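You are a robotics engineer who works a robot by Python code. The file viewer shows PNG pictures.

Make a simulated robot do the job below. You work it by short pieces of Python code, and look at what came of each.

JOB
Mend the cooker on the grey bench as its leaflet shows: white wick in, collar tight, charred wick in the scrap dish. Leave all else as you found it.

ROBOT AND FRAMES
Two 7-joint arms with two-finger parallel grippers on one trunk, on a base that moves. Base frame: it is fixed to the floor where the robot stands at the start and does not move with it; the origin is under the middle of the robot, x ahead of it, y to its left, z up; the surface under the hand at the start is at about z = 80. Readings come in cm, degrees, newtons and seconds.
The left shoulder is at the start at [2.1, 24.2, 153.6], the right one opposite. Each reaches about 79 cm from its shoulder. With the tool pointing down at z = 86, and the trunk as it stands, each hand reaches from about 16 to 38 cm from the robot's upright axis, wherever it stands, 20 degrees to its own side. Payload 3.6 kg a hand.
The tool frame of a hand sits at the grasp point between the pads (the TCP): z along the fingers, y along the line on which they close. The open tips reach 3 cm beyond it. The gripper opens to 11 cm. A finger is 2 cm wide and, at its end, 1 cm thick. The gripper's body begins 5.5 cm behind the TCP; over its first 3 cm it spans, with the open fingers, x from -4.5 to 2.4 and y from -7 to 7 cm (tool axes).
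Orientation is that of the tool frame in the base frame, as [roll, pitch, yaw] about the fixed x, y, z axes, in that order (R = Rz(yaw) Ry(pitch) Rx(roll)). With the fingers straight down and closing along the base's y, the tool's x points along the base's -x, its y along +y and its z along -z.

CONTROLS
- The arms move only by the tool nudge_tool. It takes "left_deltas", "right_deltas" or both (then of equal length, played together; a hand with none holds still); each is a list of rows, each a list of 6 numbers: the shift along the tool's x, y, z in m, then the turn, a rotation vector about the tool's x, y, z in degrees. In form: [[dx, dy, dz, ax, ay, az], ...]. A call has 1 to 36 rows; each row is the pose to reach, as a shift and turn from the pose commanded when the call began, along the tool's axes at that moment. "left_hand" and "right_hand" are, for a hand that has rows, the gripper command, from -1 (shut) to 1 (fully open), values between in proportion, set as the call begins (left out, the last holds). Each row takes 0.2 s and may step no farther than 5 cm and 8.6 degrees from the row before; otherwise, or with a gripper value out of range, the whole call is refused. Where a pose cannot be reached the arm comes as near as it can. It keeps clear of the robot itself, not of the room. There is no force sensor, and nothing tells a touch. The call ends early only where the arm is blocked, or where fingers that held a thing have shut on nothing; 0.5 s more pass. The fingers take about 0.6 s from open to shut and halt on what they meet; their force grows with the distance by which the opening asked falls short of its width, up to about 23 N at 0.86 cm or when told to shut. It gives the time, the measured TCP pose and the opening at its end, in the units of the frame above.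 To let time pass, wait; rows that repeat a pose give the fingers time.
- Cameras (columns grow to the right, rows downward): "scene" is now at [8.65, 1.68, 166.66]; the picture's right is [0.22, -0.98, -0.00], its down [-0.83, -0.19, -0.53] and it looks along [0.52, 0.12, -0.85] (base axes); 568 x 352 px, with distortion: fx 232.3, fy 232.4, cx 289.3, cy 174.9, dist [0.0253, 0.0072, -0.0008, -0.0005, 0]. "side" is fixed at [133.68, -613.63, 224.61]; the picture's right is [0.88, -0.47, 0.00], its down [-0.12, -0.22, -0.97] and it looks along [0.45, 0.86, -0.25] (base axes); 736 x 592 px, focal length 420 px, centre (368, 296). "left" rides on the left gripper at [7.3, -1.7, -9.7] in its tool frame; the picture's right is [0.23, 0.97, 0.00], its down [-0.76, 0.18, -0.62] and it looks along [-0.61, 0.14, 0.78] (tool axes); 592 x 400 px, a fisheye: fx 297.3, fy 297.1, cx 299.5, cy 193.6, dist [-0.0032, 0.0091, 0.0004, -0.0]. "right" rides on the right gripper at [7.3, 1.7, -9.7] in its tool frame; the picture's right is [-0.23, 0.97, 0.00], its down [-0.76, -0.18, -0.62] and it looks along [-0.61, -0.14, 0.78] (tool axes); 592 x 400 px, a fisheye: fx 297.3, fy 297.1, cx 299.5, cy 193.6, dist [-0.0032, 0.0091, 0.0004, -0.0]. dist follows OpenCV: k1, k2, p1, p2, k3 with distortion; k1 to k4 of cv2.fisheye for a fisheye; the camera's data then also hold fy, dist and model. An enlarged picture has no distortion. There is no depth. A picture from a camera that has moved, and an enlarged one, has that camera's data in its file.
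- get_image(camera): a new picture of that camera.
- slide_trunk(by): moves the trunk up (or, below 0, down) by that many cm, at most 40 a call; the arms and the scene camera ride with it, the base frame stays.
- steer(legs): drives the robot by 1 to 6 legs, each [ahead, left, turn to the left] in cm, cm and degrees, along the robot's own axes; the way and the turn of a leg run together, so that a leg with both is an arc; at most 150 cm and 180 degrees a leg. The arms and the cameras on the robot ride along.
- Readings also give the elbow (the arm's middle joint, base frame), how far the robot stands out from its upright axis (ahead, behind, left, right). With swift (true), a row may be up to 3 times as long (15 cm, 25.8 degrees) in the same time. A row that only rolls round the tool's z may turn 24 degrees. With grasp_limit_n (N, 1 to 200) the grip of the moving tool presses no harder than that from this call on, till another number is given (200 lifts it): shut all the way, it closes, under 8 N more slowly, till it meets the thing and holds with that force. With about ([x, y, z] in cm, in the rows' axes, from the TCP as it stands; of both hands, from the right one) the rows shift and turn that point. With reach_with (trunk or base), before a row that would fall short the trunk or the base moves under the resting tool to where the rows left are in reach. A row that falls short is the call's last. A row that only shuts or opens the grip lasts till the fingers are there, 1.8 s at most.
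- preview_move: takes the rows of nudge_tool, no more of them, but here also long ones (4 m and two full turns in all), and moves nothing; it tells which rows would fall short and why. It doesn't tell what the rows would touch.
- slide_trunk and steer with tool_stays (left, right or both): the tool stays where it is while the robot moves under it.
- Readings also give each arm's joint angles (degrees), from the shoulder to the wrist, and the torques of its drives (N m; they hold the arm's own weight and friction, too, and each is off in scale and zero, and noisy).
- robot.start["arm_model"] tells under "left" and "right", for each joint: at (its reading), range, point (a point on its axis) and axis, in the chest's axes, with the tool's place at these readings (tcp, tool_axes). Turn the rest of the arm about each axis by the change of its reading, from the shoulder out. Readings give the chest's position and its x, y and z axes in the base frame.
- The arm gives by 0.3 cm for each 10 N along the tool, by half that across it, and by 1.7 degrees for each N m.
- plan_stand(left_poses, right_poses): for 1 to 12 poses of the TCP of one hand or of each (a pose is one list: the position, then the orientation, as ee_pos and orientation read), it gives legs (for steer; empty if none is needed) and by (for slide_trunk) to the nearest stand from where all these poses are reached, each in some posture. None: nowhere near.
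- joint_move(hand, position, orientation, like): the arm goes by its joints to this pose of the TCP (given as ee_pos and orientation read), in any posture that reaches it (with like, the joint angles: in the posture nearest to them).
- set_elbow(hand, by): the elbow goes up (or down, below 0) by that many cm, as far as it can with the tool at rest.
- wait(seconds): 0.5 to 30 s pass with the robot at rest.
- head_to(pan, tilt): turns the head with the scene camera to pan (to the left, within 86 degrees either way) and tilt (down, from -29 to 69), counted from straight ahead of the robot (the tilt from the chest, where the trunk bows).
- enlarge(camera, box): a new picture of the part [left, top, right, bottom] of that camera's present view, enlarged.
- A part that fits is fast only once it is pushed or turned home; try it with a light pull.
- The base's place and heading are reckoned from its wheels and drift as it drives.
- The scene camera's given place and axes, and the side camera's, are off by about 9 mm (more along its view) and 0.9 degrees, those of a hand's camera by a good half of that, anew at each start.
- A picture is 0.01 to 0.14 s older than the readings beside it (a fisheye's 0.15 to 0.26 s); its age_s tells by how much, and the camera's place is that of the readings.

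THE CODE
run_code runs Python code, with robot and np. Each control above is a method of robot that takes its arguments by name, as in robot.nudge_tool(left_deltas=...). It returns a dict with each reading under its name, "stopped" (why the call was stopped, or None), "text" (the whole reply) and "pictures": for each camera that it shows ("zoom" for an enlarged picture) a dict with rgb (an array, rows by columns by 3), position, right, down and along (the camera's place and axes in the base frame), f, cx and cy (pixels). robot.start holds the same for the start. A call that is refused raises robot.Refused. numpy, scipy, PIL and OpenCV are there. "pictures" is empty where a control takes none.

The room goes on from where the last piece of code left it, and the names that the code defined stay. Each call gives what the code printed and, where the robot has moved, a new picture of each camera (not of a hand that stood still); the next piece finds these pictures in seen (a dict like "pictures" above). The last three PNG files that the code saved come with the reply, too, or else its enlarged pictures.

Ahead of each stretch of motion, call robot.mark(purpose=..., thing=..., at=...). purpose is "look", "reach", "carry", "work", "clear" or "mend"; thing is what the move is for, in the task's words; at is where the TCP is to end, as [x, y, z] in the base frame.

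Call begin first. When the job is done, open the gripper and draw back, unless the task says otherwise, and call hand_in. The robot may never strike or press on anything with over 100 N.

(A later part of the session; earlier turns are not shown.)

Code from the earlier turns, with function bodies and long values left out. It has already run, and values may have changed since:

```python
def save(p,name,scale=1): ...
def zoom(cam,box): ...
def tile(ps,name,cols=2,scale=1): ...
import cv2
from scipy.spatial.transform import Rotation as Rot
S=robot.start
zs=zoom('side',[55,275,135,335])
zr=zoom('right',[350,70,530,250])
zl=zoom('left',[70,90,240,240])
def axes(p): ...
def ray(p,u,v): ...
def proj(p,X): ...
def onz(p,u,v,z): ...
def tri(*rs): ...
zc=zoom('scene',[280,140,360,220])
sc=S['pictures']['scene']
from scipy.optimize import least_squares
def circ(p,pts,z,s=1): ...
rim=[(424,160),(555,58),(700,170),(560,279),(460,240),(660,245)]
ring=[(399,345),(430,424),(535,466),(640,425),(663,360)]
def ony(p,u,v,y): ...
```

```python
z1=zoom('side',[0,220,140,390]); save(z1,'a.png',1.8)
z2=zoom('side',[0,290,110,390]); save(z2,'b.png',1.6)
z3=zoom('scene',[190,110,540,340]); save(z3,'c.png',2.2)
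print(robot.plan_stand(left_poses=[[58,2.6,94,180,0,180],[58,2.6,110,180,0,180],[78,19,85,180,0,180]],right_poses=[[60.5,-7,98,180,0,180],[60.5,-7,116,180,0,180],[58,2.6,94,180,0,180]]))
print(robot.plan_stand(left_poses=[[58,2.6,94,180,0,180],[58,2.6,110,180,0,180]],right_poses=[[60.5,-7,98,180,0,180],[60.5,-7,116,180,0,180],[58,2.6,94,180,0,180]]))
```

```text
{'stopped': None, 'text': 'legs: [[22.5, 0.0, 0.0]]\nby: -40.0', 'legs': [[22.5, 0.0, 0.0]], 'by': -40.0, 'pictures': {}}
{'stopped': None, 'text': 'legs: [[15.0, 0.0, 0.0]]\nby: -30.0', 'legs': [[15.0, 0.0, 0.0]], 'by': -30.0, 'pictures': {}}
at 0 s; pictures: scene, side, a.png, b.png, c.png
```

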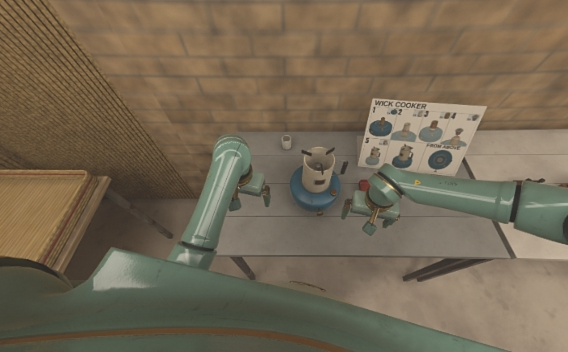

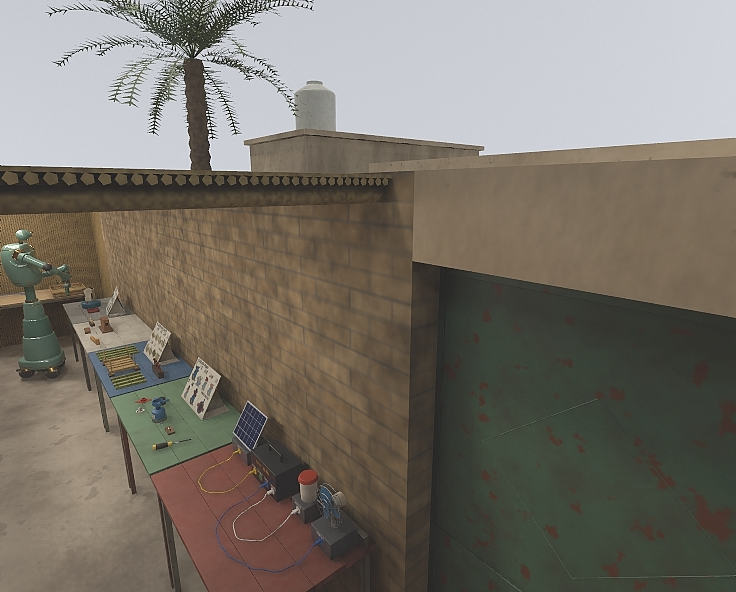

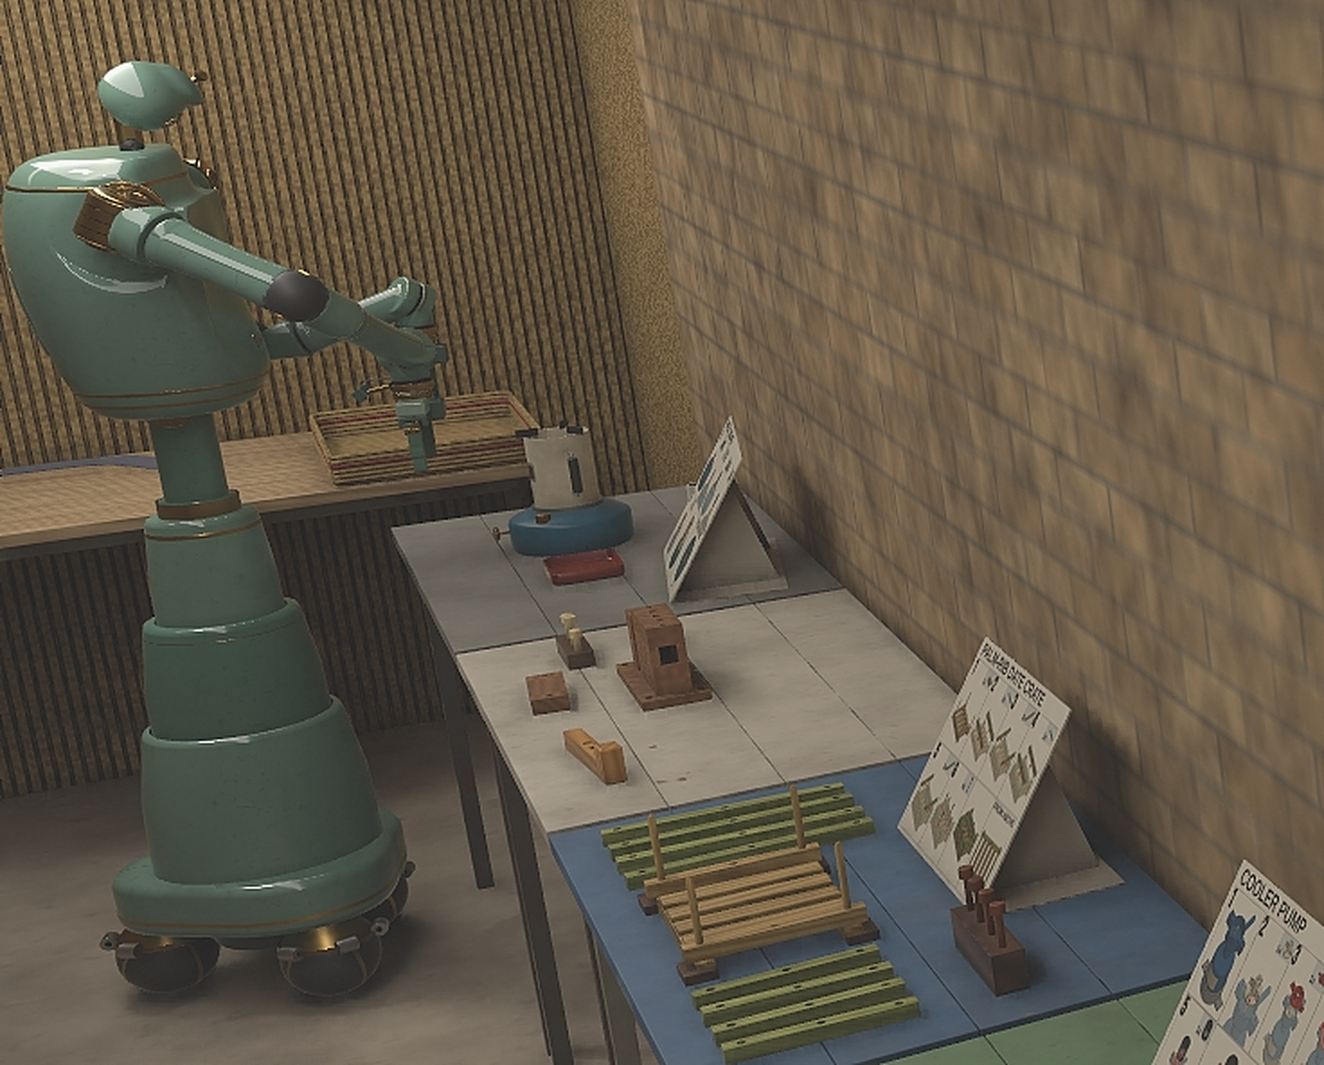

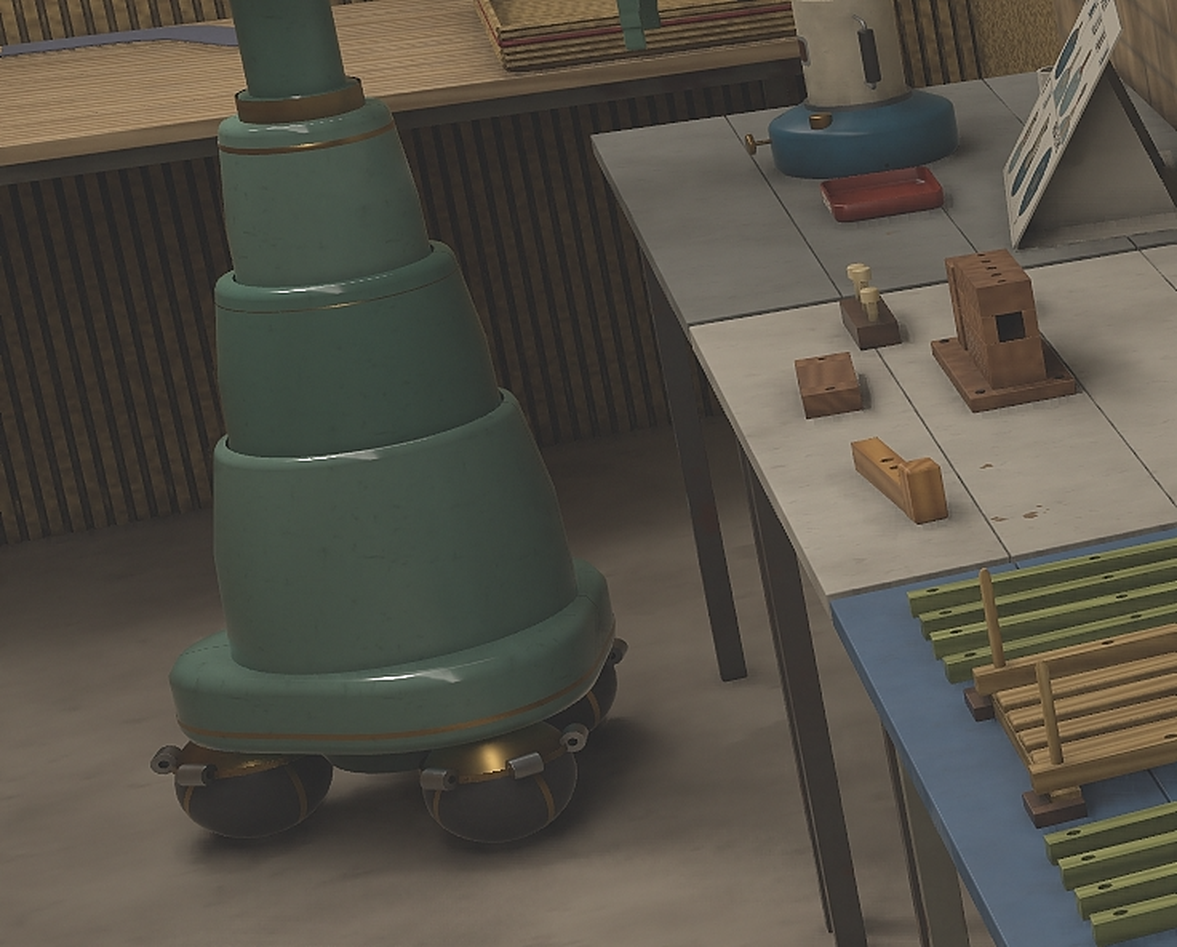

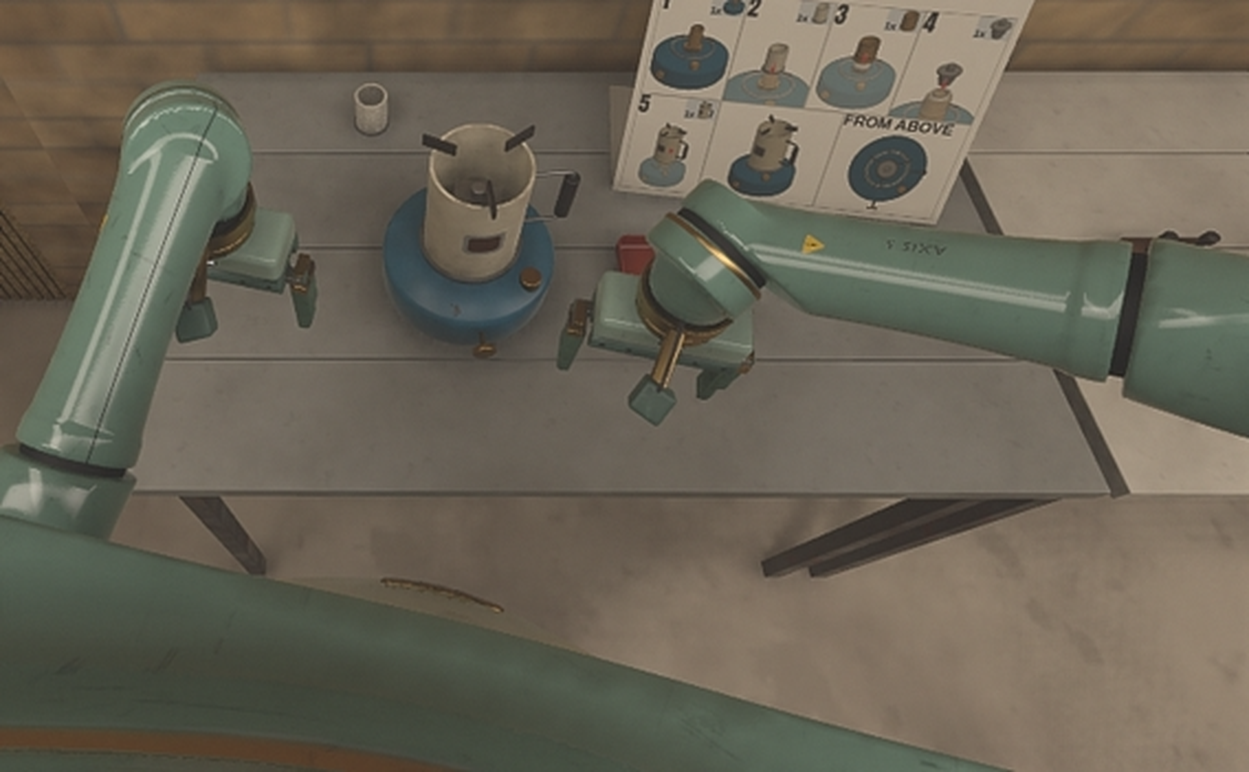

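```python
print('leg L',onz(z3,255/2.2,572/2.2,0),onz(z3,266/2.2,572/2.2,0),'leg R',onz(z3,765/2.2,575/2.2,0))
print('edge',onz(z3,135/2.2,491/2.2,80),onz(z3,1111/2.2,493/2.2,80))
print('left edge',onz(S['pictures']['left'],421,3,80),onz(S['pictures']['left'],374,257,80))
print('leaflet',onz(z3,613/2.2,190/2.2,80),onz(z3,937/2.2,222/2.2,80))
for n,uv,y in (('colL',(158,470),0),('colR',(224,460),0),('t3L',(146,540),0),('t3R',(263,525),0),('t3Rb',(285,598),0),('t2R',(302,615),0),('t2Rb',(329,695),0),('t1R',(345,712),0),('chestbot',(190,420),0),('chestF',(268,360),0),('chestFb',(262,392),0),('chestB',(5,200),0),('baseR',(403,840),15),('baseL',(113,900),0),('leaftop',(730,417),-12)):
    print(n,ony(z1,uv[0]/1.8,uv[1]/1.8,y)-[6.3,0,0.3])
print('wheels',[onz(z1,u/1.8,v/1.8,8)-[6.3,0,0] for u,v in ((166,952),(330,955),(365,895))], onz(z1,484/1.8,888/1.8,0)-[6.3,0,0])
AM=S['arm_model']
def fk(h,q,full=False):
    m=AM[h];R=np.eye(3);t=np.zeros(3);pts=[]
    for i in range(7):
        a=np.array(m['axis'][i]);a=a/np.linalg.norm(a);p=np.array(m['point'][i])
        pts.append(R@p+t)
        Ri=Rot.from_rotvec(a*np.radians(q[i]-m['at'][i])).as_matrix()
        t=R@(p-Ri@p)+t;R=R@Ri
    P=R@np.array(m['tcp'])+t;RR=R@np.array(m['tool_axes']).T
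    return (P,RR,np.array(pts)) if full else (P,RR)
print(fk('left',S['left_joint angles']))
print(robot.preview_move(left_deltas=[[-0.224,-0.18,0.16,0,0,0]])['text'])
print(robot.preview_move(left_deltas=[[-0.424,-0.02,0.25,0,0,0]])['text'])
print(robot.preview_move(left_deltas=[[-0.324,-0.02,0.25,0,0,0]])['text'])
```

```text
leg L [26.34 30.78  0.  ] [26.81 28.7   0.  ] leg R [ 47.61 -66.     0.  ]
edge [22.65 31.69 80.  ] [ 45.3  -69.67  80.  ]
left edge [24.61 34.53 80.  ] [72.66 45.89 80.  ]
leaflet [ 73.   -15.37  80.  ] [ 77.16 -56.55  80.  ]
colL [ -4.81   0.   103.29]
colR [  5.3    0.   104.05]
t3L [-8.73  0.   90.13]
t3R [ 9.23  0.   90.75]
t3Rb [10.38  0.   75.97]
t2R [12.48  0.   72.23]
t2Rb [14.24  0.   55.58]
t1R [16.22  0.   51.74]
chestbot [  1.44   0.   112.26]
chestF [ 14.91   0.   122.48]
chestFb [ 13.06   0.   116.46]
chestB [-18.53   0.   155.28]
baseR [18.93 15.   18.91]
baseL [-25.04   0.    20.34]
leaftop [ 89.11 -12.   105.81]
wheels [array([-19.18,   1.41,   8.  ]), array([  9.33, -15.28,   8.  ]), array([10.59, 17.02,  8.  ])] [28.2  32.92  0.  ]
(array([ 35.55,  20.68, -43.31]), array([[-1., -0.,  0.],
       [-0.,  1., -0.],
       [-0., -0., -1.]]))
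left hand would fall short: row 1 (row 1: the arm is stretched; short by 12.5 cm and 0.0 degrees; the last pose is in reach with the trunk moved by -35.0 cm; with reach_with the robot looks for a place from which the rows are in reach)
left hand would fall short: row 1 (row 1: the arm is stretched; short by 30.5 cm and 0.0 degrees; no clear posture reaches the last pose from here; it does with the base 20.0 cm ahead and 0.0 to the left and the trunk moved by -30.0; with reach_with the robot looks for a place from which the rows are in reach)
left hand would fall short: row 1 (row 1: the arm is stretched; short by 22.2 cm and 0.0 degrees; the last pose is in reach with the trunk moved by -50.0 cm; with reach_with the robot looks for a place from which the rows are in reach)
at 0 s; pictures: scene, side
```

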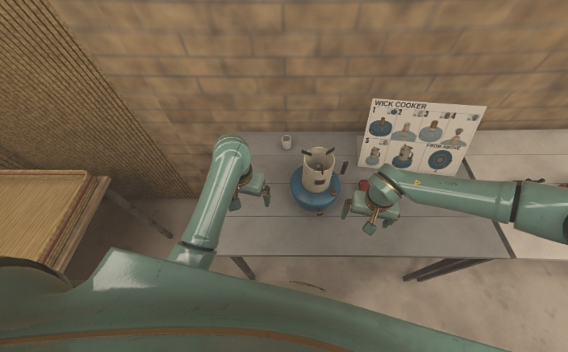

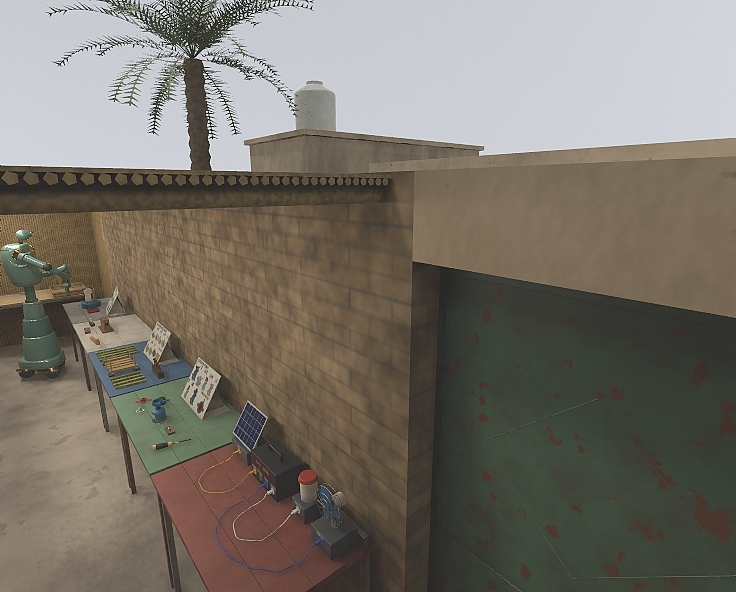

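```python
fR1=zoom('right',[140,135,230,225]); fR2=zoom('right',[395,85,485,175]); fL1=zoom('left',[125,95,215,185]); fL2=zoom('left',[375,145,465,235])
tile([fR1,fR2],'a.png',2,1.5); tile([fL1,fL2],'b.png',2,1.5)
wR=zoom('right',[80,80,570,300]); wL=zoom('left',[40,80,530,300]); tile([wR,wL],'c.png',1,2)
print(fR1['rgb'].shape,wR['rgb'].shape)
for i in range(3):
    r=robot.get_image(camera='right'); print(r.keys(), r['pictures']['right']['position'])
```

```text
(592, 592, 3) (592, 592, 3)
dict_keys(['stopped', 'text', 'taken', 'pictures']) [ 31.54 -12.21 115.2 ]
dict_keys(['stopped', 'text', 'taken', 'pictures']) [ 31.54 -12.21 115.2 ]
dict_keys(['stopped', 'text', 'taken', 'pictures']) [ 31.54 -12.21 115.2 ]
at 0 s; pictures: a.png, b.png
```

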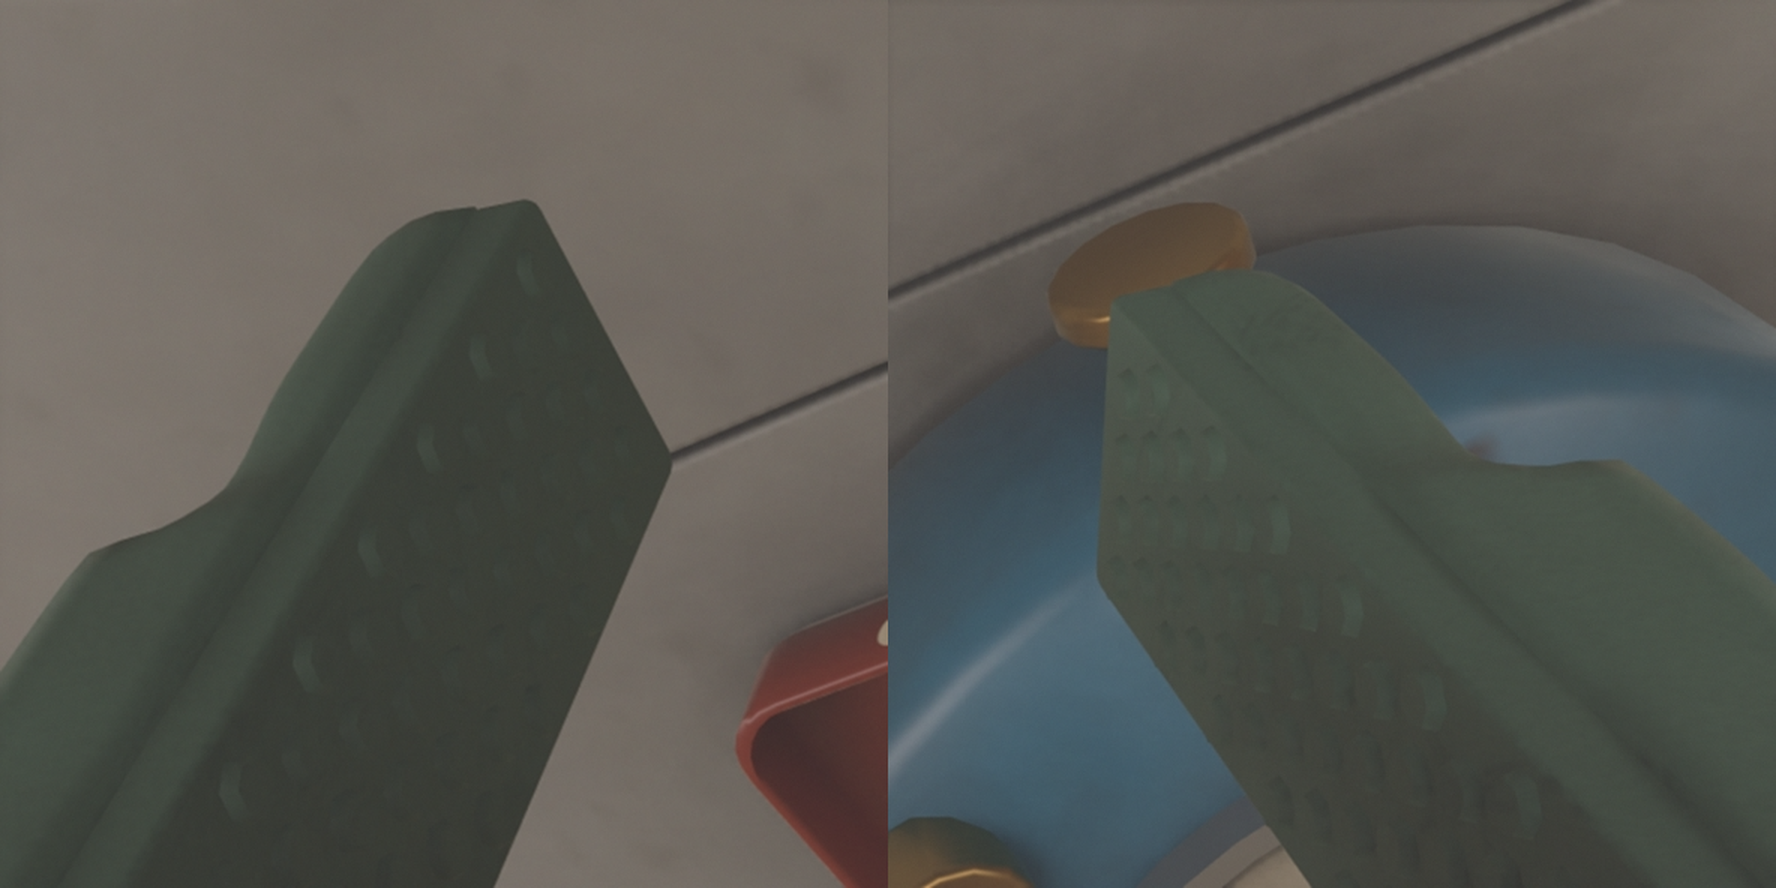

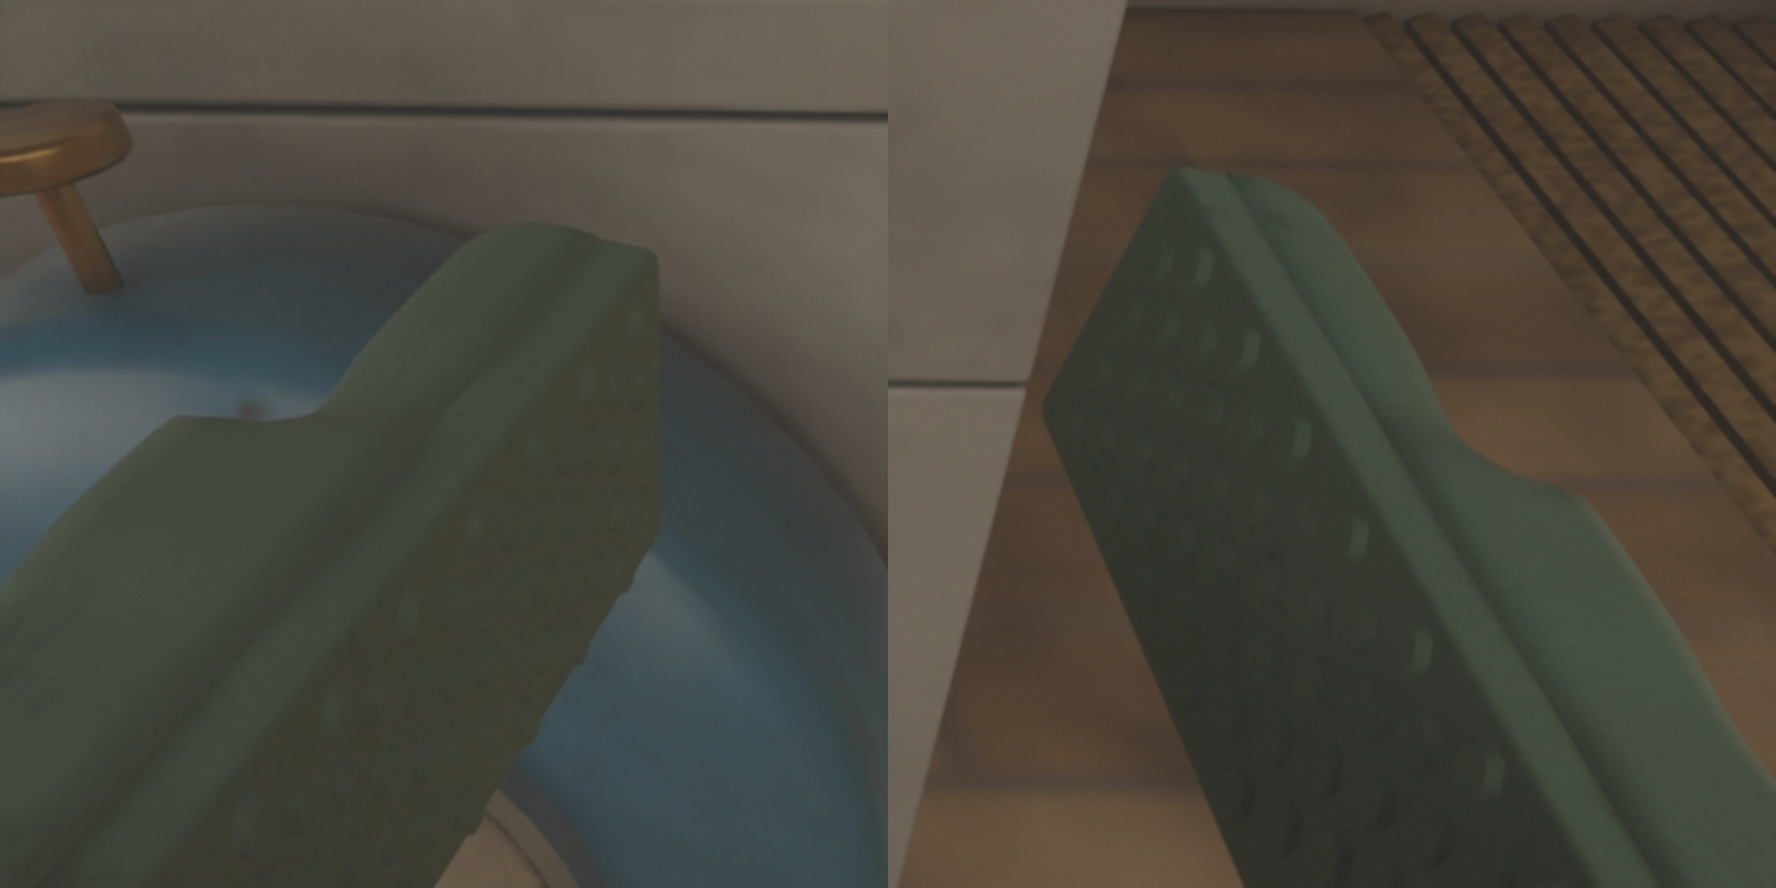

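```python
def mount_nom(h):
    s=1 if h=='right' else -1
    az=np.arctan2(0.2262,0.9741);el=np.arcsin(0.6228)
    right=np.array([-s*np.sin(az),np.cos(az),0]);along=np.array([-np.sin(el)*np.cos(az),-s*np.sin(el)*np.sin(az),np.cos(el)])
    return np.array([right,np.cross(along,right),along]).T,np.array([7.3,1.7*s,-9.7])
def cray(p,u,v,s=1):
    u=(u+.5)/s-.5;v=(v+.5)/s-.5
    o,d=ray(p,u,v);return axes(p).T@d
FP={'right':[(fR1,-1,(538,200),(674,463),(494,887)),(fR2,1,(224,299),(209,581),(423,887))],
    'left':[(fL1,-1,(657,251),(661,535),(435,887)),(fL2,1,(287,165),(152,409),(357,887))]}
for h in FP:
    Rm,tm=mount_nom(h)
    for p,s,*pts in FP[h]:
        out=[]
        for uv in pts:
            d=Rm@cray(p,*uv,1.5); out.append(tm+d*(5.5*s-tm[1])/d[1])
        print(h,s,out)
def res(x):
    out=[]
    for k,h in enumerate(FP):
        Rm,tm=mount_nom(h);y=x[6*k:6*k+6]
        Rm=Rot.from_rotvec(y[3:],degrees=True).as_matrix()@Rm;tm=tm+y[:3]
        out+=list(y[:3]/0.35)+list(y[3:]/0.35)
        for p,s,*pts in FP[h]:
            Q=[]
            for uv in pts:
                d=Rm@cray(p,*uv,1.5); Q.append(tm+d*(5.5*s-tm[1])/d[1])
            for uv,X in zip(pts,([x[12],5.5*s,x[13]],[-x[12],5.5*s,x[13]])):
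                d=Rm@cray(p,*uv,1.5); out+=list(np.cross(X-tm,d)/0.015)
            out.append((Q[2][0]+x[12]+x[14]*(x[13]-Q[2][2]))/0.04)
    out+=[(x[13]-3)/0.2,x[14]/0.05]
    return np.array(out)
f=least_squares(res,np.r_[np.zeros(12),1,3,0]);print(f.x,f.cost,f.fun)
print(np.sqrt(np.diag(np.linalg.inv(f.jac.T@f.jac))))
MX={'right':f.x[:6].copy(),'left':f.x[6:12].copy()}
```

```text
right -1 [array([ 1.32, -5.5 ,  3.3 ]), array([-0.67, -5.5 ,  3.24]), array([-0.7 , -5.5 , -0.58])]
right 1 [array([2.26, 5.5 , 1.11]), array([0.54, 5.5 , 1.15]), array([ 0.51,  5.5 , -1.81])]
left -1 [array([ 1.34, -5.5 ,  2.62]), array([-0.55, -5.5 ,  2.61]), array([-0.51, -5.5 , -1.03])]
left 1 [array([1.06, 5.5 , 3.07]), array([-0.89,  5.5 ,  3.1 ]), array([-0.86,  5.5 , -1.13])]
[-0.68 -0.45  0.45  0.18 -0.18 -0.29 -0.23  0.06 -0.05 -0.02  0.06 -0.23  0.96  2.87 -0.  ] 6.745987442710312 [-1.95 -1.28  1.29  0.51 -0.51 -0.83 -0.52 -0.28 -0.4   0.7   0.4   0.66 -0.22 -0.35 -0.16 -0.11 -0.    0.2  -0.07 -0.22 -0.65  0.17 -0.14 -0.05
  0.18 -0.66  0.09  0.84  0.3  -0.24 -0.73 -0.37  0.13 -0.21 -0.27  0.05  0.35  0.09  0.17  0.26 -0.65 -0.02]
[0.06 0.07 0.16 0.22 0.29 0.15 0.07 0.07 0.16 0.2  0.29 0.14 0.01 0.16 0.01]
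at 0 s; pictures: none, as the robot has not moved
```

```python
def toolpose(p,h):
    Rm,tm=mount_nom(h);R=axes(p)@Rm.T;return np.array(p['position'])-R@tm,R
def mount(h,y=None):
    y=MX[h] if y is None else y
    Rm,tm=mount_nom(h);return Rot.from_rotvec(y[3:],degrees=True).as_matrix()@Rm,tm+y[:3]
def setpose(p,R,t):
    q=dict(p);q['position']=t;q['right'],q['down'],q['along']=R.T;return q
def fix(p,h,y=None):
    P,R=toolpose(p,h);Rm,tm=mount(h,y);return setpose(p,R@Rm,P+R@tm)
def intool(p,h,y=None):
    return setpose(p,*mount(h,y))
a,b=fix(zr,'right'),fix(zl,'left')
print('cap',tri(ray(a,261/2,780/2),ray(b,328/2,627/2)))
print('rust',tri(ray(a,596/2,471/2),ray(b,641/2,456/2)))
print('knob',tri(ray(a,384/2,360/2),ray(b,498/2,286/2)))
for z in (80,):
  print(z,onz(a,0,464/2,z),onz(a,1090/2,2/2,z),onz(b,0,252/2,z),onz(b,1183/2,265/2,z))
  print(z,onz(a,0,895/2,z),onz(a,1183/2,507/2,z),onz(b,250/2,713/2,z),onz(b,1183/2,720/2,z))
a,b=fix(S['pictures']['right'],'right'),fix(S['pictures']['left'],'left')
for ur,ul in (((213,209),(16,143)),((297,176),(61,137)),((328,232),(79,189)),((249,255),(37,189))): print('dish',tri(ray(a,*ur),ray(b,*ul)),onz(a,*ur,82.2))
print(toolpose(zr,'right'),toolpose(zl,'left'))
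def Rtool(yaw,tilt=0):
    # yaw 0: fingers down, camera toward -x; tilt>0: fingers lean away from the camera side (camera lower)
    return Rot.from_euler('z',yaw,degrees=True).as_matrix()@Rot.from_euler('y',-tilt,degrees=True).as_matrix()@np.diag([-1.,1,-1])
def ik(h,P,R,stand,q0,w=0.002):
    bx,by,th,cz=stand;Rb=Rot.from_euler('z',th,degrees=True).as_matrix()
    Pc=Rb.T@(np.array(P)-[bx,by,cz]);Rc=Rb.T@R;rg=np.array(AM[h]['range'])
    def rs(q):
        p,r=fk(h,q);return np.r_[p-Pc,Rot.from_matrix(r@Rc.T).as_rotvec()*20,w*(q-q0)]
    f=least_squares(rs,np.clip(q0,rg[:,0]+1.1,rg[:,1]-1.1),bounds=(rg[:,0]+1,rg[:,1]-1),max_nfev=60)
    return f.x,np.linalg.norm(f.fun[:6])
import time;t=time.time()
st=(17,-5,0,128)
print(ik('right',[58,2.6,94],Rtool(0),st,np.array(S['right_joint angles'])),time.time()-t)
print(ik('left',[58,2.6,96],Rtool(0),st,np.array(S['left_joint angles'])))
print(ik('left',[58,2.6,96],Rtool(-30,30),st,np.array(S['left_joint angles'])))
print(ik('left',[78,19,87],Rtool(0,30),st,np.array(S['left_joint angles'])))
```

```text
cap (array([54.87, -5.22, 88.1 ]), array([0.02, 0.02]))
rust (array([48.85,  2.51, 86.59]), array([0.04, 0.04]))
knob (array([46.2 , -1.47, 84.4 ]), array([0.04, 0.04]))
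80 [ 48.86 -10.02  80.  ] [43.25 15.09 80.  ] [ 50.56 -17.1   80.  ] [43.51 14.42 80.  ]
80 [ 64.94 -11.89  80.  ] [57.47 22.3  80.  ] [ 65.98 -14.89  80.  ] [59.02 16.07 80.  ]
dish (array([ 57.93, -32.08,  82.1 ]), array([0.13, 0.13])) [ 57.69 -31.97  82.2 ]
dish (array([ 55.12, -18.3 ,  81.65]), array([0.1, 0.1])) [ 54.62 -18.2   82.2 ]
dish (array([ 65.81, -15.83,  82.7 ]), array([0.08, 0.08])) [ 66.22 -15.87  82.2 ]
dish (array([ 69.9 , -30.48,  81.62]), array([0.13, 0.13])) [ 69.04 -30.11  82.2 ]
(array([ 38.83, -13.92, 105.5 ]), array([[-1.,  0., -0.],
       [ 0.,  1., -0.],
       [ 0., -0., -1.]])) (array([ 35.61,  20.75, 110.13]), array([[-1.,  0., -0.],
       [ 0.,  1.,  0.],
       [ 0.,  0., -1.]]))
(array([  76.61,   -4.49, -101.11,   69.92, -126.3 ,   90.88, -130.08]), np.float64(0.0008867153657366956)) 0.032372236251831055
(array([  37.91,   10.  ,  -44.35,   96.42,  101.68, -154.82,  117.07]), np.float64(0.003855413167686107))
(array([  10.53,    0.46,  -23.61,  116.72,   47.47, -118.42,   37.21]), np.float64(0.0008736428322214987))
(array([ 36.87,   7.89, -15.63,  58.09,  31.33, -74.31,  30.7 ]), np.float64(0.002239020077972517))
at 0 s; pictures: none, as the robot has not moved
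```

```python
START={'zc':zc,'zr':zr,'zl':zl,'zs':zs,'z3':z3,'wick':zoom('scene',[272,130,302,155]),'chim':zoom('scene',[295,140,355,200]),'tank':zoom('scene',[285,160,350,220])}
LOG=[]
def show(r):
    LOG.append(r); print(r['text'])
robot.mark(purpose='reach',thing='chimney of the cooker',at=[53.4,-20.2,105.4])
r=robot.slide_trunk(by=-27,tool_stays='both'); show(r)
z1=zoom('side',[0,220,140,390]); save(z1,'a.png',1.5)
```

```text
clock: 1.0
left_ee_pos: [35.64, 20.64, 110.12]
left_orientation: [-180.0, 0.0, 180.0]
left_opening: 11.01
left_joint angles: [5.2, -4.6, -2.5, 106.5, 53.6, -145.6, 59.5]
left_joint torques: [7.01, -1.08, -1.33, 6.96, -0.06, 0.08, -0.01]
left_elbow: [7.7, 21.47, 121.4]
left hand out of reach, approached as far as the arm can: row 1
right_ee_pos: [38.68, -14.05, 105.54]
right_orientation: [-180.0, 0.0, -180.0]
right_opening: 10.99
right_joint angles: [65.4, 28.4, -107.5, 89.3, -134.6, 73.1, -129.8]
right_joint torques: [11.54, 1.33, 3.37, 0.82, 0.11, 0.24, 0.05]
right_elbow: [27.85, -36.67, 139.07]
trunk travel left (down, up): [-63.3, 13.0]
robot x, y, heading: [-0.33, -0.1, -0.2]
stands out: [44.6, 28.0, 29.9, 43.8]
chest position: [0.19, -0.04, 152.03]
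chest axes: [[1.0, 0.0, -0.0043], [0.0, 1.0, -0.0002], [0.0043, 0.0002, 1.0]]
head pan, tilt: [12.7, 57.8]
at 1 s; pictures: scene, side, a.png
```

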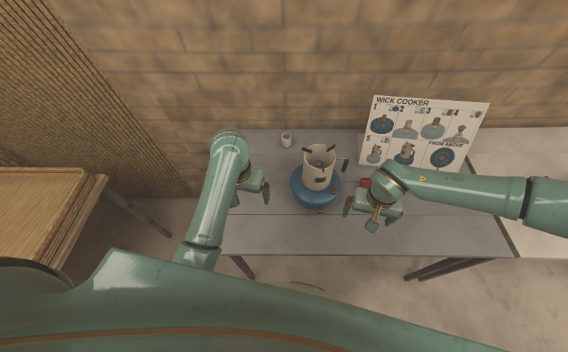

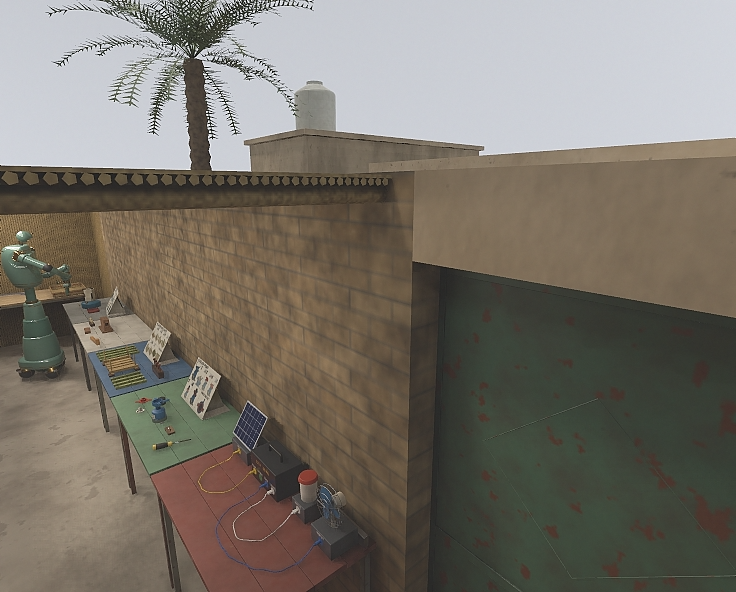

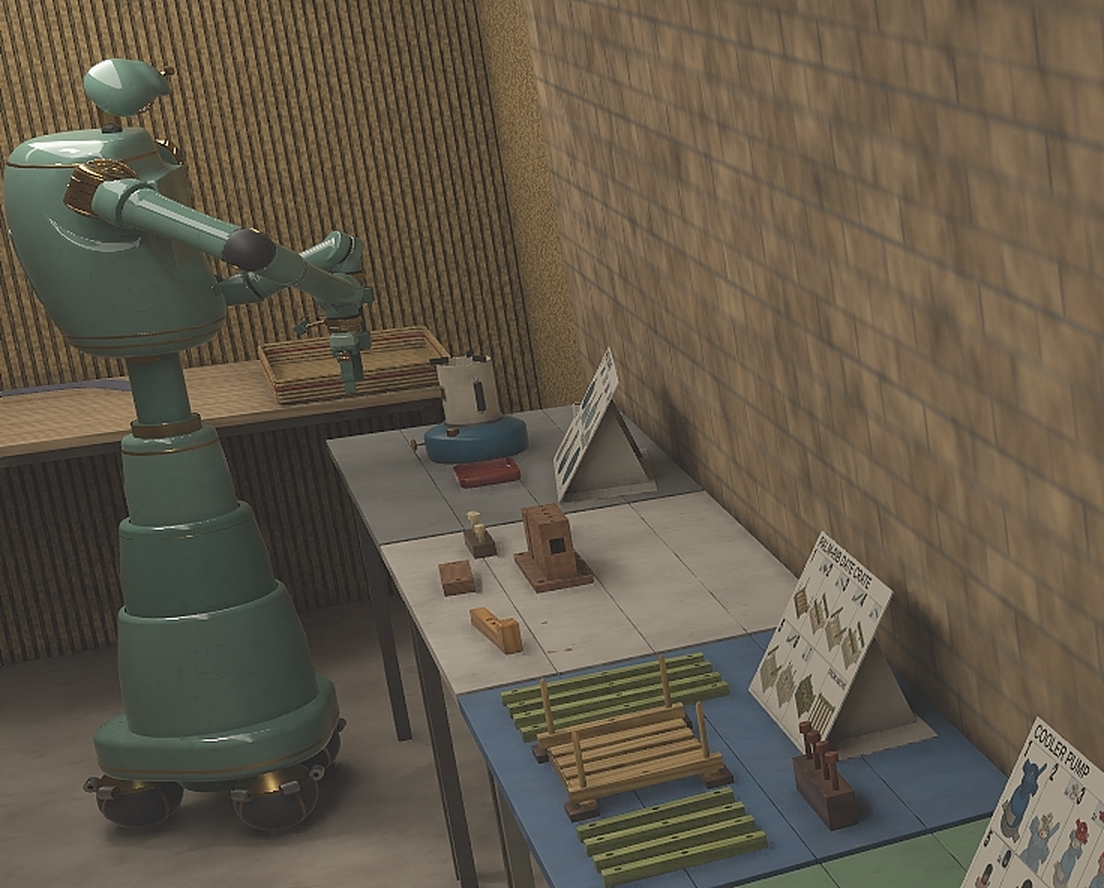

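```python
def swivel(h,pts):
    s,e,w=pts[1],pts[3],pts[5];a=(w-s)/np.linalg.norm(w-s);d=np.array([0,0,-1.]);d=d-a*(a@d);d/=np.linalg.norm(d)
    o=np.cross(a,d)*(1 if h=='left' else -1);return np.degrees(np.arctan2((e-s)@o,(e-s)@d))
def iks(h,P,R,stand,q0,sw):
    bx,by,th,cz=stand;Rb=Rot.from_euler('z',th,degrees=True).as_matrix()
    Pc=Rb.T@(np.array(P)-[bx,by,cz]);Rc=Rb.T@R;rg=np.array(AM[h]['range'])
    def rs(q):
        p,r,pts=fk(h,q,True);return np.r_[p-Pc,Rot.from_matrix(r@Rc.T).as_rotvec()*20,0.05*(swivel(h,pts)-sw)]
    f=least_squares(rs,np.clip(q0,rg[:,0]+1.1,rg[:,1]-1.1),bounds=(rg[:,0]+1,rg[:,1]-1),max_nfev=80)
    return f.x,round(np.linalg.norm(f.fun[:6]),2),Rb@fk(h,f.x,True)[2][3]+[bx,by,cz]
print(swivel('right',fk('right',r['right_joint angles'],True)[2]),swivel('left',fk('left',r['left_joint angles'],True)[2]))
q0=np.array([60,25,-90,86,125,-80,110.])
st=(16,-3,-5,126.5)
for n,P,y,t in (('spr',[58.9,2.3,101],-70,15),('sprup',[58.9,2.3,110],-70,15),('sprdown',[44,18,87],-70,15),('steady',[57.5,12,90],-80,50),('wick',[58.9,2.3,94],-75,30),('wickup',[58.9,2.3,104],-75,30),('dish',[61,-21,85],-45,30),('white',[78.7,18.8,85],-5,30)):
    for sw in (50,80): print(n,sw,*iks('left',P,Rtool(y,t),st,q0,sw))
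qa=np.array(r['left_joint angles'])
for P in ([37,20.6,110.1],):
    q,e,el=iks('left',P,Rtool(-65,15),(0.19,0,0,152),q0,70);print(q,e,el)
    print(iks('left',P,Rtool(-65,15),(0.19,0,0,126.5),q0,70))
    for s in np.linspace(0,1,6): print(fk('left',qa+(q-qa)*s)[0]+[0.19,0,152])
qL=q
def rpy(R): return list(Rot.from_matrix(R).as_euler('xyz',degrees=True))
print(rpy(Rtool(-65,15)))
for sw in (60,80): print(iks('right',[38.8,-14,105.5],Rtool(0),(0.19,0,0,126.5),np.array(r['right_joint angles']),sw))
```

```text
96.53838300673844 -5.236559399735794
spr 50 [  48.12   25.38  -49.87  107.18  101.57 -125.01   39.72] 0.0 [ 43.92  30.23 108.48]
spr 80 [ 72.57  35.07 -81.57 107.19 102.07 -92.67  33.54] 0.0 [ 47.39  34.15 118.8 ]
sprup 50 [  58.74   23.84  -46.6   108.72  122.09 -140.89   56.25] 0.0 [ 47.06  29.27 113.  ]
sprup 80 [  82.44   35.01  -77.35  108.72  116.69 -102.49   39.59] 0.0 [ 48.35  34.07 123.6 ]
sprdown 50 [ -10.86   40.89  -17.65  129.87   74.98 -106.05    6.44] 0.0 [ 19.96  40.76 102.27]
sprdown 80 [ 13.22  62.79 -51.9  129.87  70.67 -80.05  15.9 ] 0.0 [ 27.84  47.04 111.07]
steady 50 [ 10.24  38.21 -22.1  100.47 102.01 -76.19 -37.86] 0.0 [ 28.78  38.66 102.22]
steady 80 [ 30.96  55.38 -57.87 100.47 111.39 -47.5  -46.75] 0.0 [ 33.62  44.1  110.39]
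wick 50 [ 34.53  31.02 -47.04 105.81  84.16 -91.95   8.07] 0.0 [ 38.65  33.59 104.72]
wick 80 [ 60.17  41.12 -81.82 105.81  86.42 -64.43  10.44] 0.0 [ 43.82  37.25 114.26]
wickup 50 [  44.78   31.53  -43.95  112.88   98.91 -107.12   23.26] 0.0 [ 42.22  33.62 108.39]
wickup 80 [ 71.3   43.34 -78.48 112.89  99.33 -75.26  18.58] 0.0 [ 45.19  38.13 119.19]
dish 50 [ 47.2   -8.49 -74.83  58.94  47.71 -67.22  47.07] 0.0 [ 42.19  11.55 106.41]
dish 80 [ 61.39  -7.77 -99.37  58.95  60.9  -55.95  58.69] 0.0 [ 45.92  11.55 111.51]
white 50 [ 43.04  23.51 -43.71  58.48  49.69 -65.87  41.48] 0.0 [ 42.52  29.59 106.47]
white 80 [ 56.63  30.51 -76.53  58.49  62.77 -54.12  52.64] 0.0 [ 45.16  32.17 111.53]
[ 30.06  47.53 -58.1  107.09  77.99 -83.2    8.23] 0.0 [ 14.95  45.52 132.99]
(array([  62.82,   54.95,  -53.65,  125.22,  123.83, -116.21,   38.31]), np.float64(0.0), array([ 20.58,  48.37, 119.01]))
[ 35.75  20.73 110.36]
[ 39.84  18.37 112.74]
[ 41.4   16.43 113.78]
[ 41.03  15.87 113.34]
[ 39.39  17.25 111.88]
[ 37.   20.6 110.1]
[np.float64(180.0), np.float64(15.000000000000009), np.float64(115.00000000000003)]
(array([  62.79,   32.78,  -60.72,  112.84, -163.  ,  143.18, -165.21]), np.float64(0.03), array([ 27.35, -38.92, 115.17]))
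(array([  77.6 ,   37.22,  -78.9 ,  112.84, -138.52,  119.78, -146.59]), np.float64(0.0), array([ 28.22, -40.76, 121.37]))
at 1 s; pictures: none, as the robot has not moved
```

```python
robot.mark(purpose='reach',thing='flame spreader of the cooker',at=[37,20.6,110.1])
r=robot.joint_move(hand='left',position=[37,20.6,110.1],orientation=[180,15,115],like=[float(a) for a in qL]); show(r)
if not r['stopped']:
    robot.mark(purpose='reach',thing='chimney of the cooker',at=[53.4,-20.2,105.4])
    r=robot.slide_trunk(by=-25,tool_stays='both'); show(r)
z1=zoom('side',[0,220,140,390]); save(z1,'a.png',1.5)
```

```text
clock: 3.1
left_ee_pos: [37.06, 20.61, 110.03]
left_orientation: [179.8, 14.9, 115.2]
left_opening: 11.01
left_joint angles: [30.9, 47.9, -59.0, 107.4, 77.9, -82.8, 8.9]
left_joint torques: [8.75, 2.76, 6.52, 4.52, 0.16, 0.08, 0.03]
left_elbow: [15.29, 45.37, 133.1]
right_ee_pos: [38.68, -14.05, 105.5]
right_orientation: [-180.0, -0.1, -180.0]
right_opening: 10.99
right_joint angles: [65.4, 28.4, -107.5, 89.3, -134.6, 73.1, -129.8]
right_joint torques: [11.99, 2.14, 3.37, 1.12, 0.09, 0.3, 0.08]
right_elbow: [27.73, -36.42, 139.15]
trunk travel left (down, up): [-63.3, 13.0]
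robot x, y, heading: [-0.33, -0.1, -0.2]
stands out: [44.7, 28.0, 53.2, 43.9]
chest position: [0.21, -0.06, 152.0]
chest axes: [[1.0, 0.0, -0.0045], [0.0, 1.0, 0.0], [0.0045, 0.0, 1.0]]
head pan, tilt: [12.7, 57.8]
clock: 7.4
left_ee_pos: [37.03, 20.62, 110.1]
left_orientation: [-180.0, 15.0, 114.8]
left_opening: 11.01
left_joint angles: [66.7, 58.4, -54.6, 131.5, 122.7, -113.2, 40.0]
left_joint torques: [9.09, 1.33, 6.71, 0.48, 0.07, 0.09, 0.07]
left_elbow: [22.25, 49.5, 119.94]
right_ee_pos: [38.69, -14.04, 105.56]
right_orientation: [-180.0, 0.0, -180.0]
right_opening: 10.99
right_joint angles: [97.4, 39.2, -98.1, 119.4, -122.2, 100.4, -130.8]
right_joint torques: [11.06, 0.85, 3.88, -0.58, 0.03, 0.27, 0.07]
right_elbow: [31.03, -41.64, 127.85]
trunk travel left (down, up): [-38.3, 38.0]
robot x, y, heading: [-0.33, -0.1, -0.2]
stands out: [44.6, 28.0, 56.6, 48.1]
chest position: [2.94, -0.02, 127.3]
chest axes: [[0.9967, 0.0, -0.0818], [0.0, 1.0, -0.0001], [0.0818, 0.0001, 0.9967]]
head pan, tilt: [12.7, 57.8]
at 7 s; pictures: scene, left, side, a.png
```

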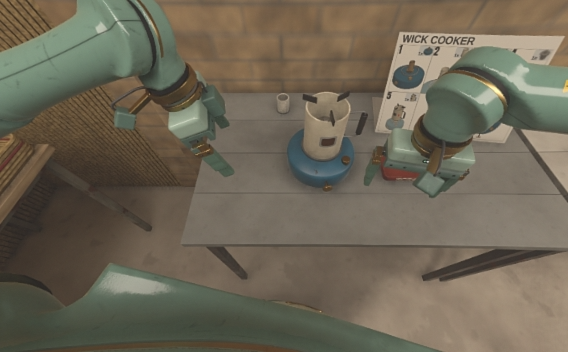

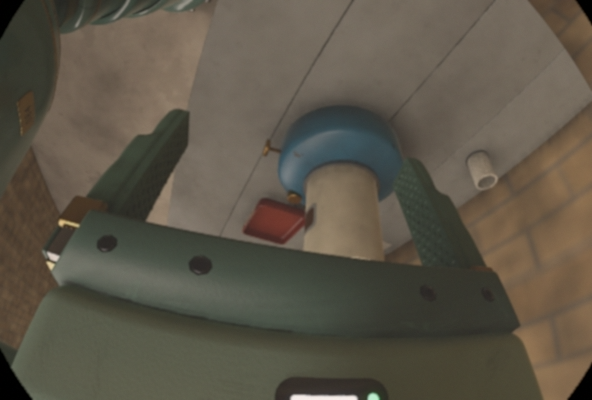

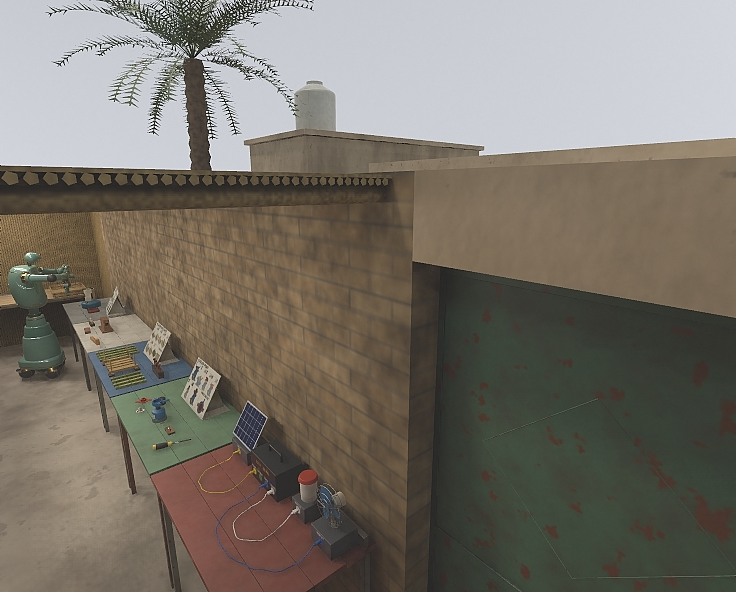

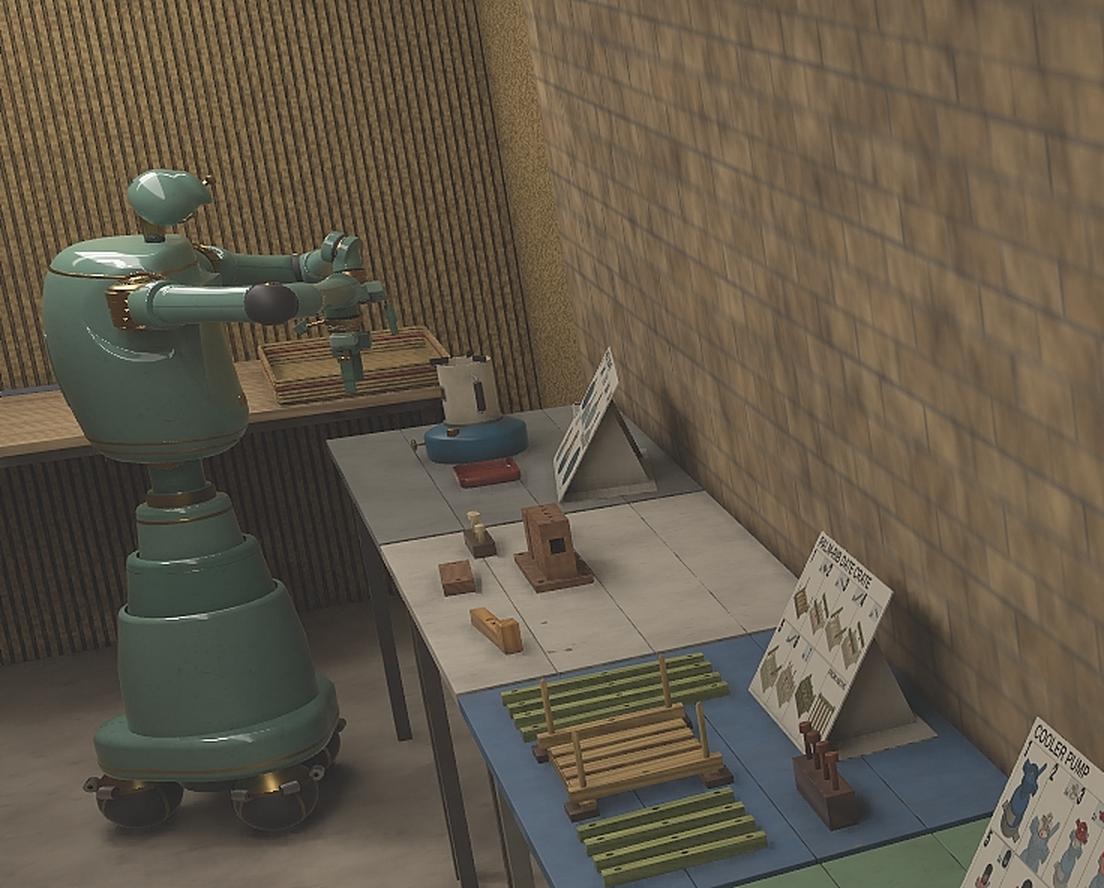

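```python
PRE={'sc':zoom('scene',[275,85,375,195]),'scw':zoom('scene',[262,85,302,120]),'l':zoom('left',[250,90,420,260]),'lw':zoom('left',[450,140,515,205])}
robot.mark(purpose='reach',thing='chimney of the cooker',at=[51.3,-20.3,105.5])
r=robot.steer(legs=[[14.1,-2.4,-5]]); show(r)
z1=zoom('side',[0,240,140,390]); save(z1,'a.png',1.5)
```

```text
clock: 10.0
left_ee_pos: [52.57, 14.4, 110.09]
left_orientation: [179.9, 15.0, 110.1]
left_opening: 11.01
left_joint angles: [66.7, 58.4, -54.6, 131.4, 122.6, -113.2, 39.9]
left_joint torques: [8.7, 1.82, 7.07, 0.38, 0.08, 0.13, 0.04]
left_elbow: [39.74, 44.24, 119.76]
right_ee_pos: [51.25, -20.18, 105.44]
right_orientation: [180.0, 0.0, 175.1]
right_opening: 10.99
right_joint angles: [97.4, 39.2, -98.2, 119.4, -122.3, 100.3, -130.8]
right_joint torques: [11.56, 0.94, 4.19, -0.35, 0.11, 0.33, 0.06]
right_elbow: [40.84, -47.39, 127.93]
trunk travel left (down, up): [-38.6, 37.7]
robot x, y, heading: [13.59, -3.21, -5.0]
stands out: [44.7, 29.2, 56.6, 48.1]
chest position: [16.8, -3.15, 127.12]
chest axes: [[0.9931, -0.0834, -0.0825], [0.0837, 0.9965, 0.0001], [0.0822, -0.007, 0.9966]]
head pan, tilt: [12.7, 57.8]
at 10 s; pictures: scene, right, left, side, a.png
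```

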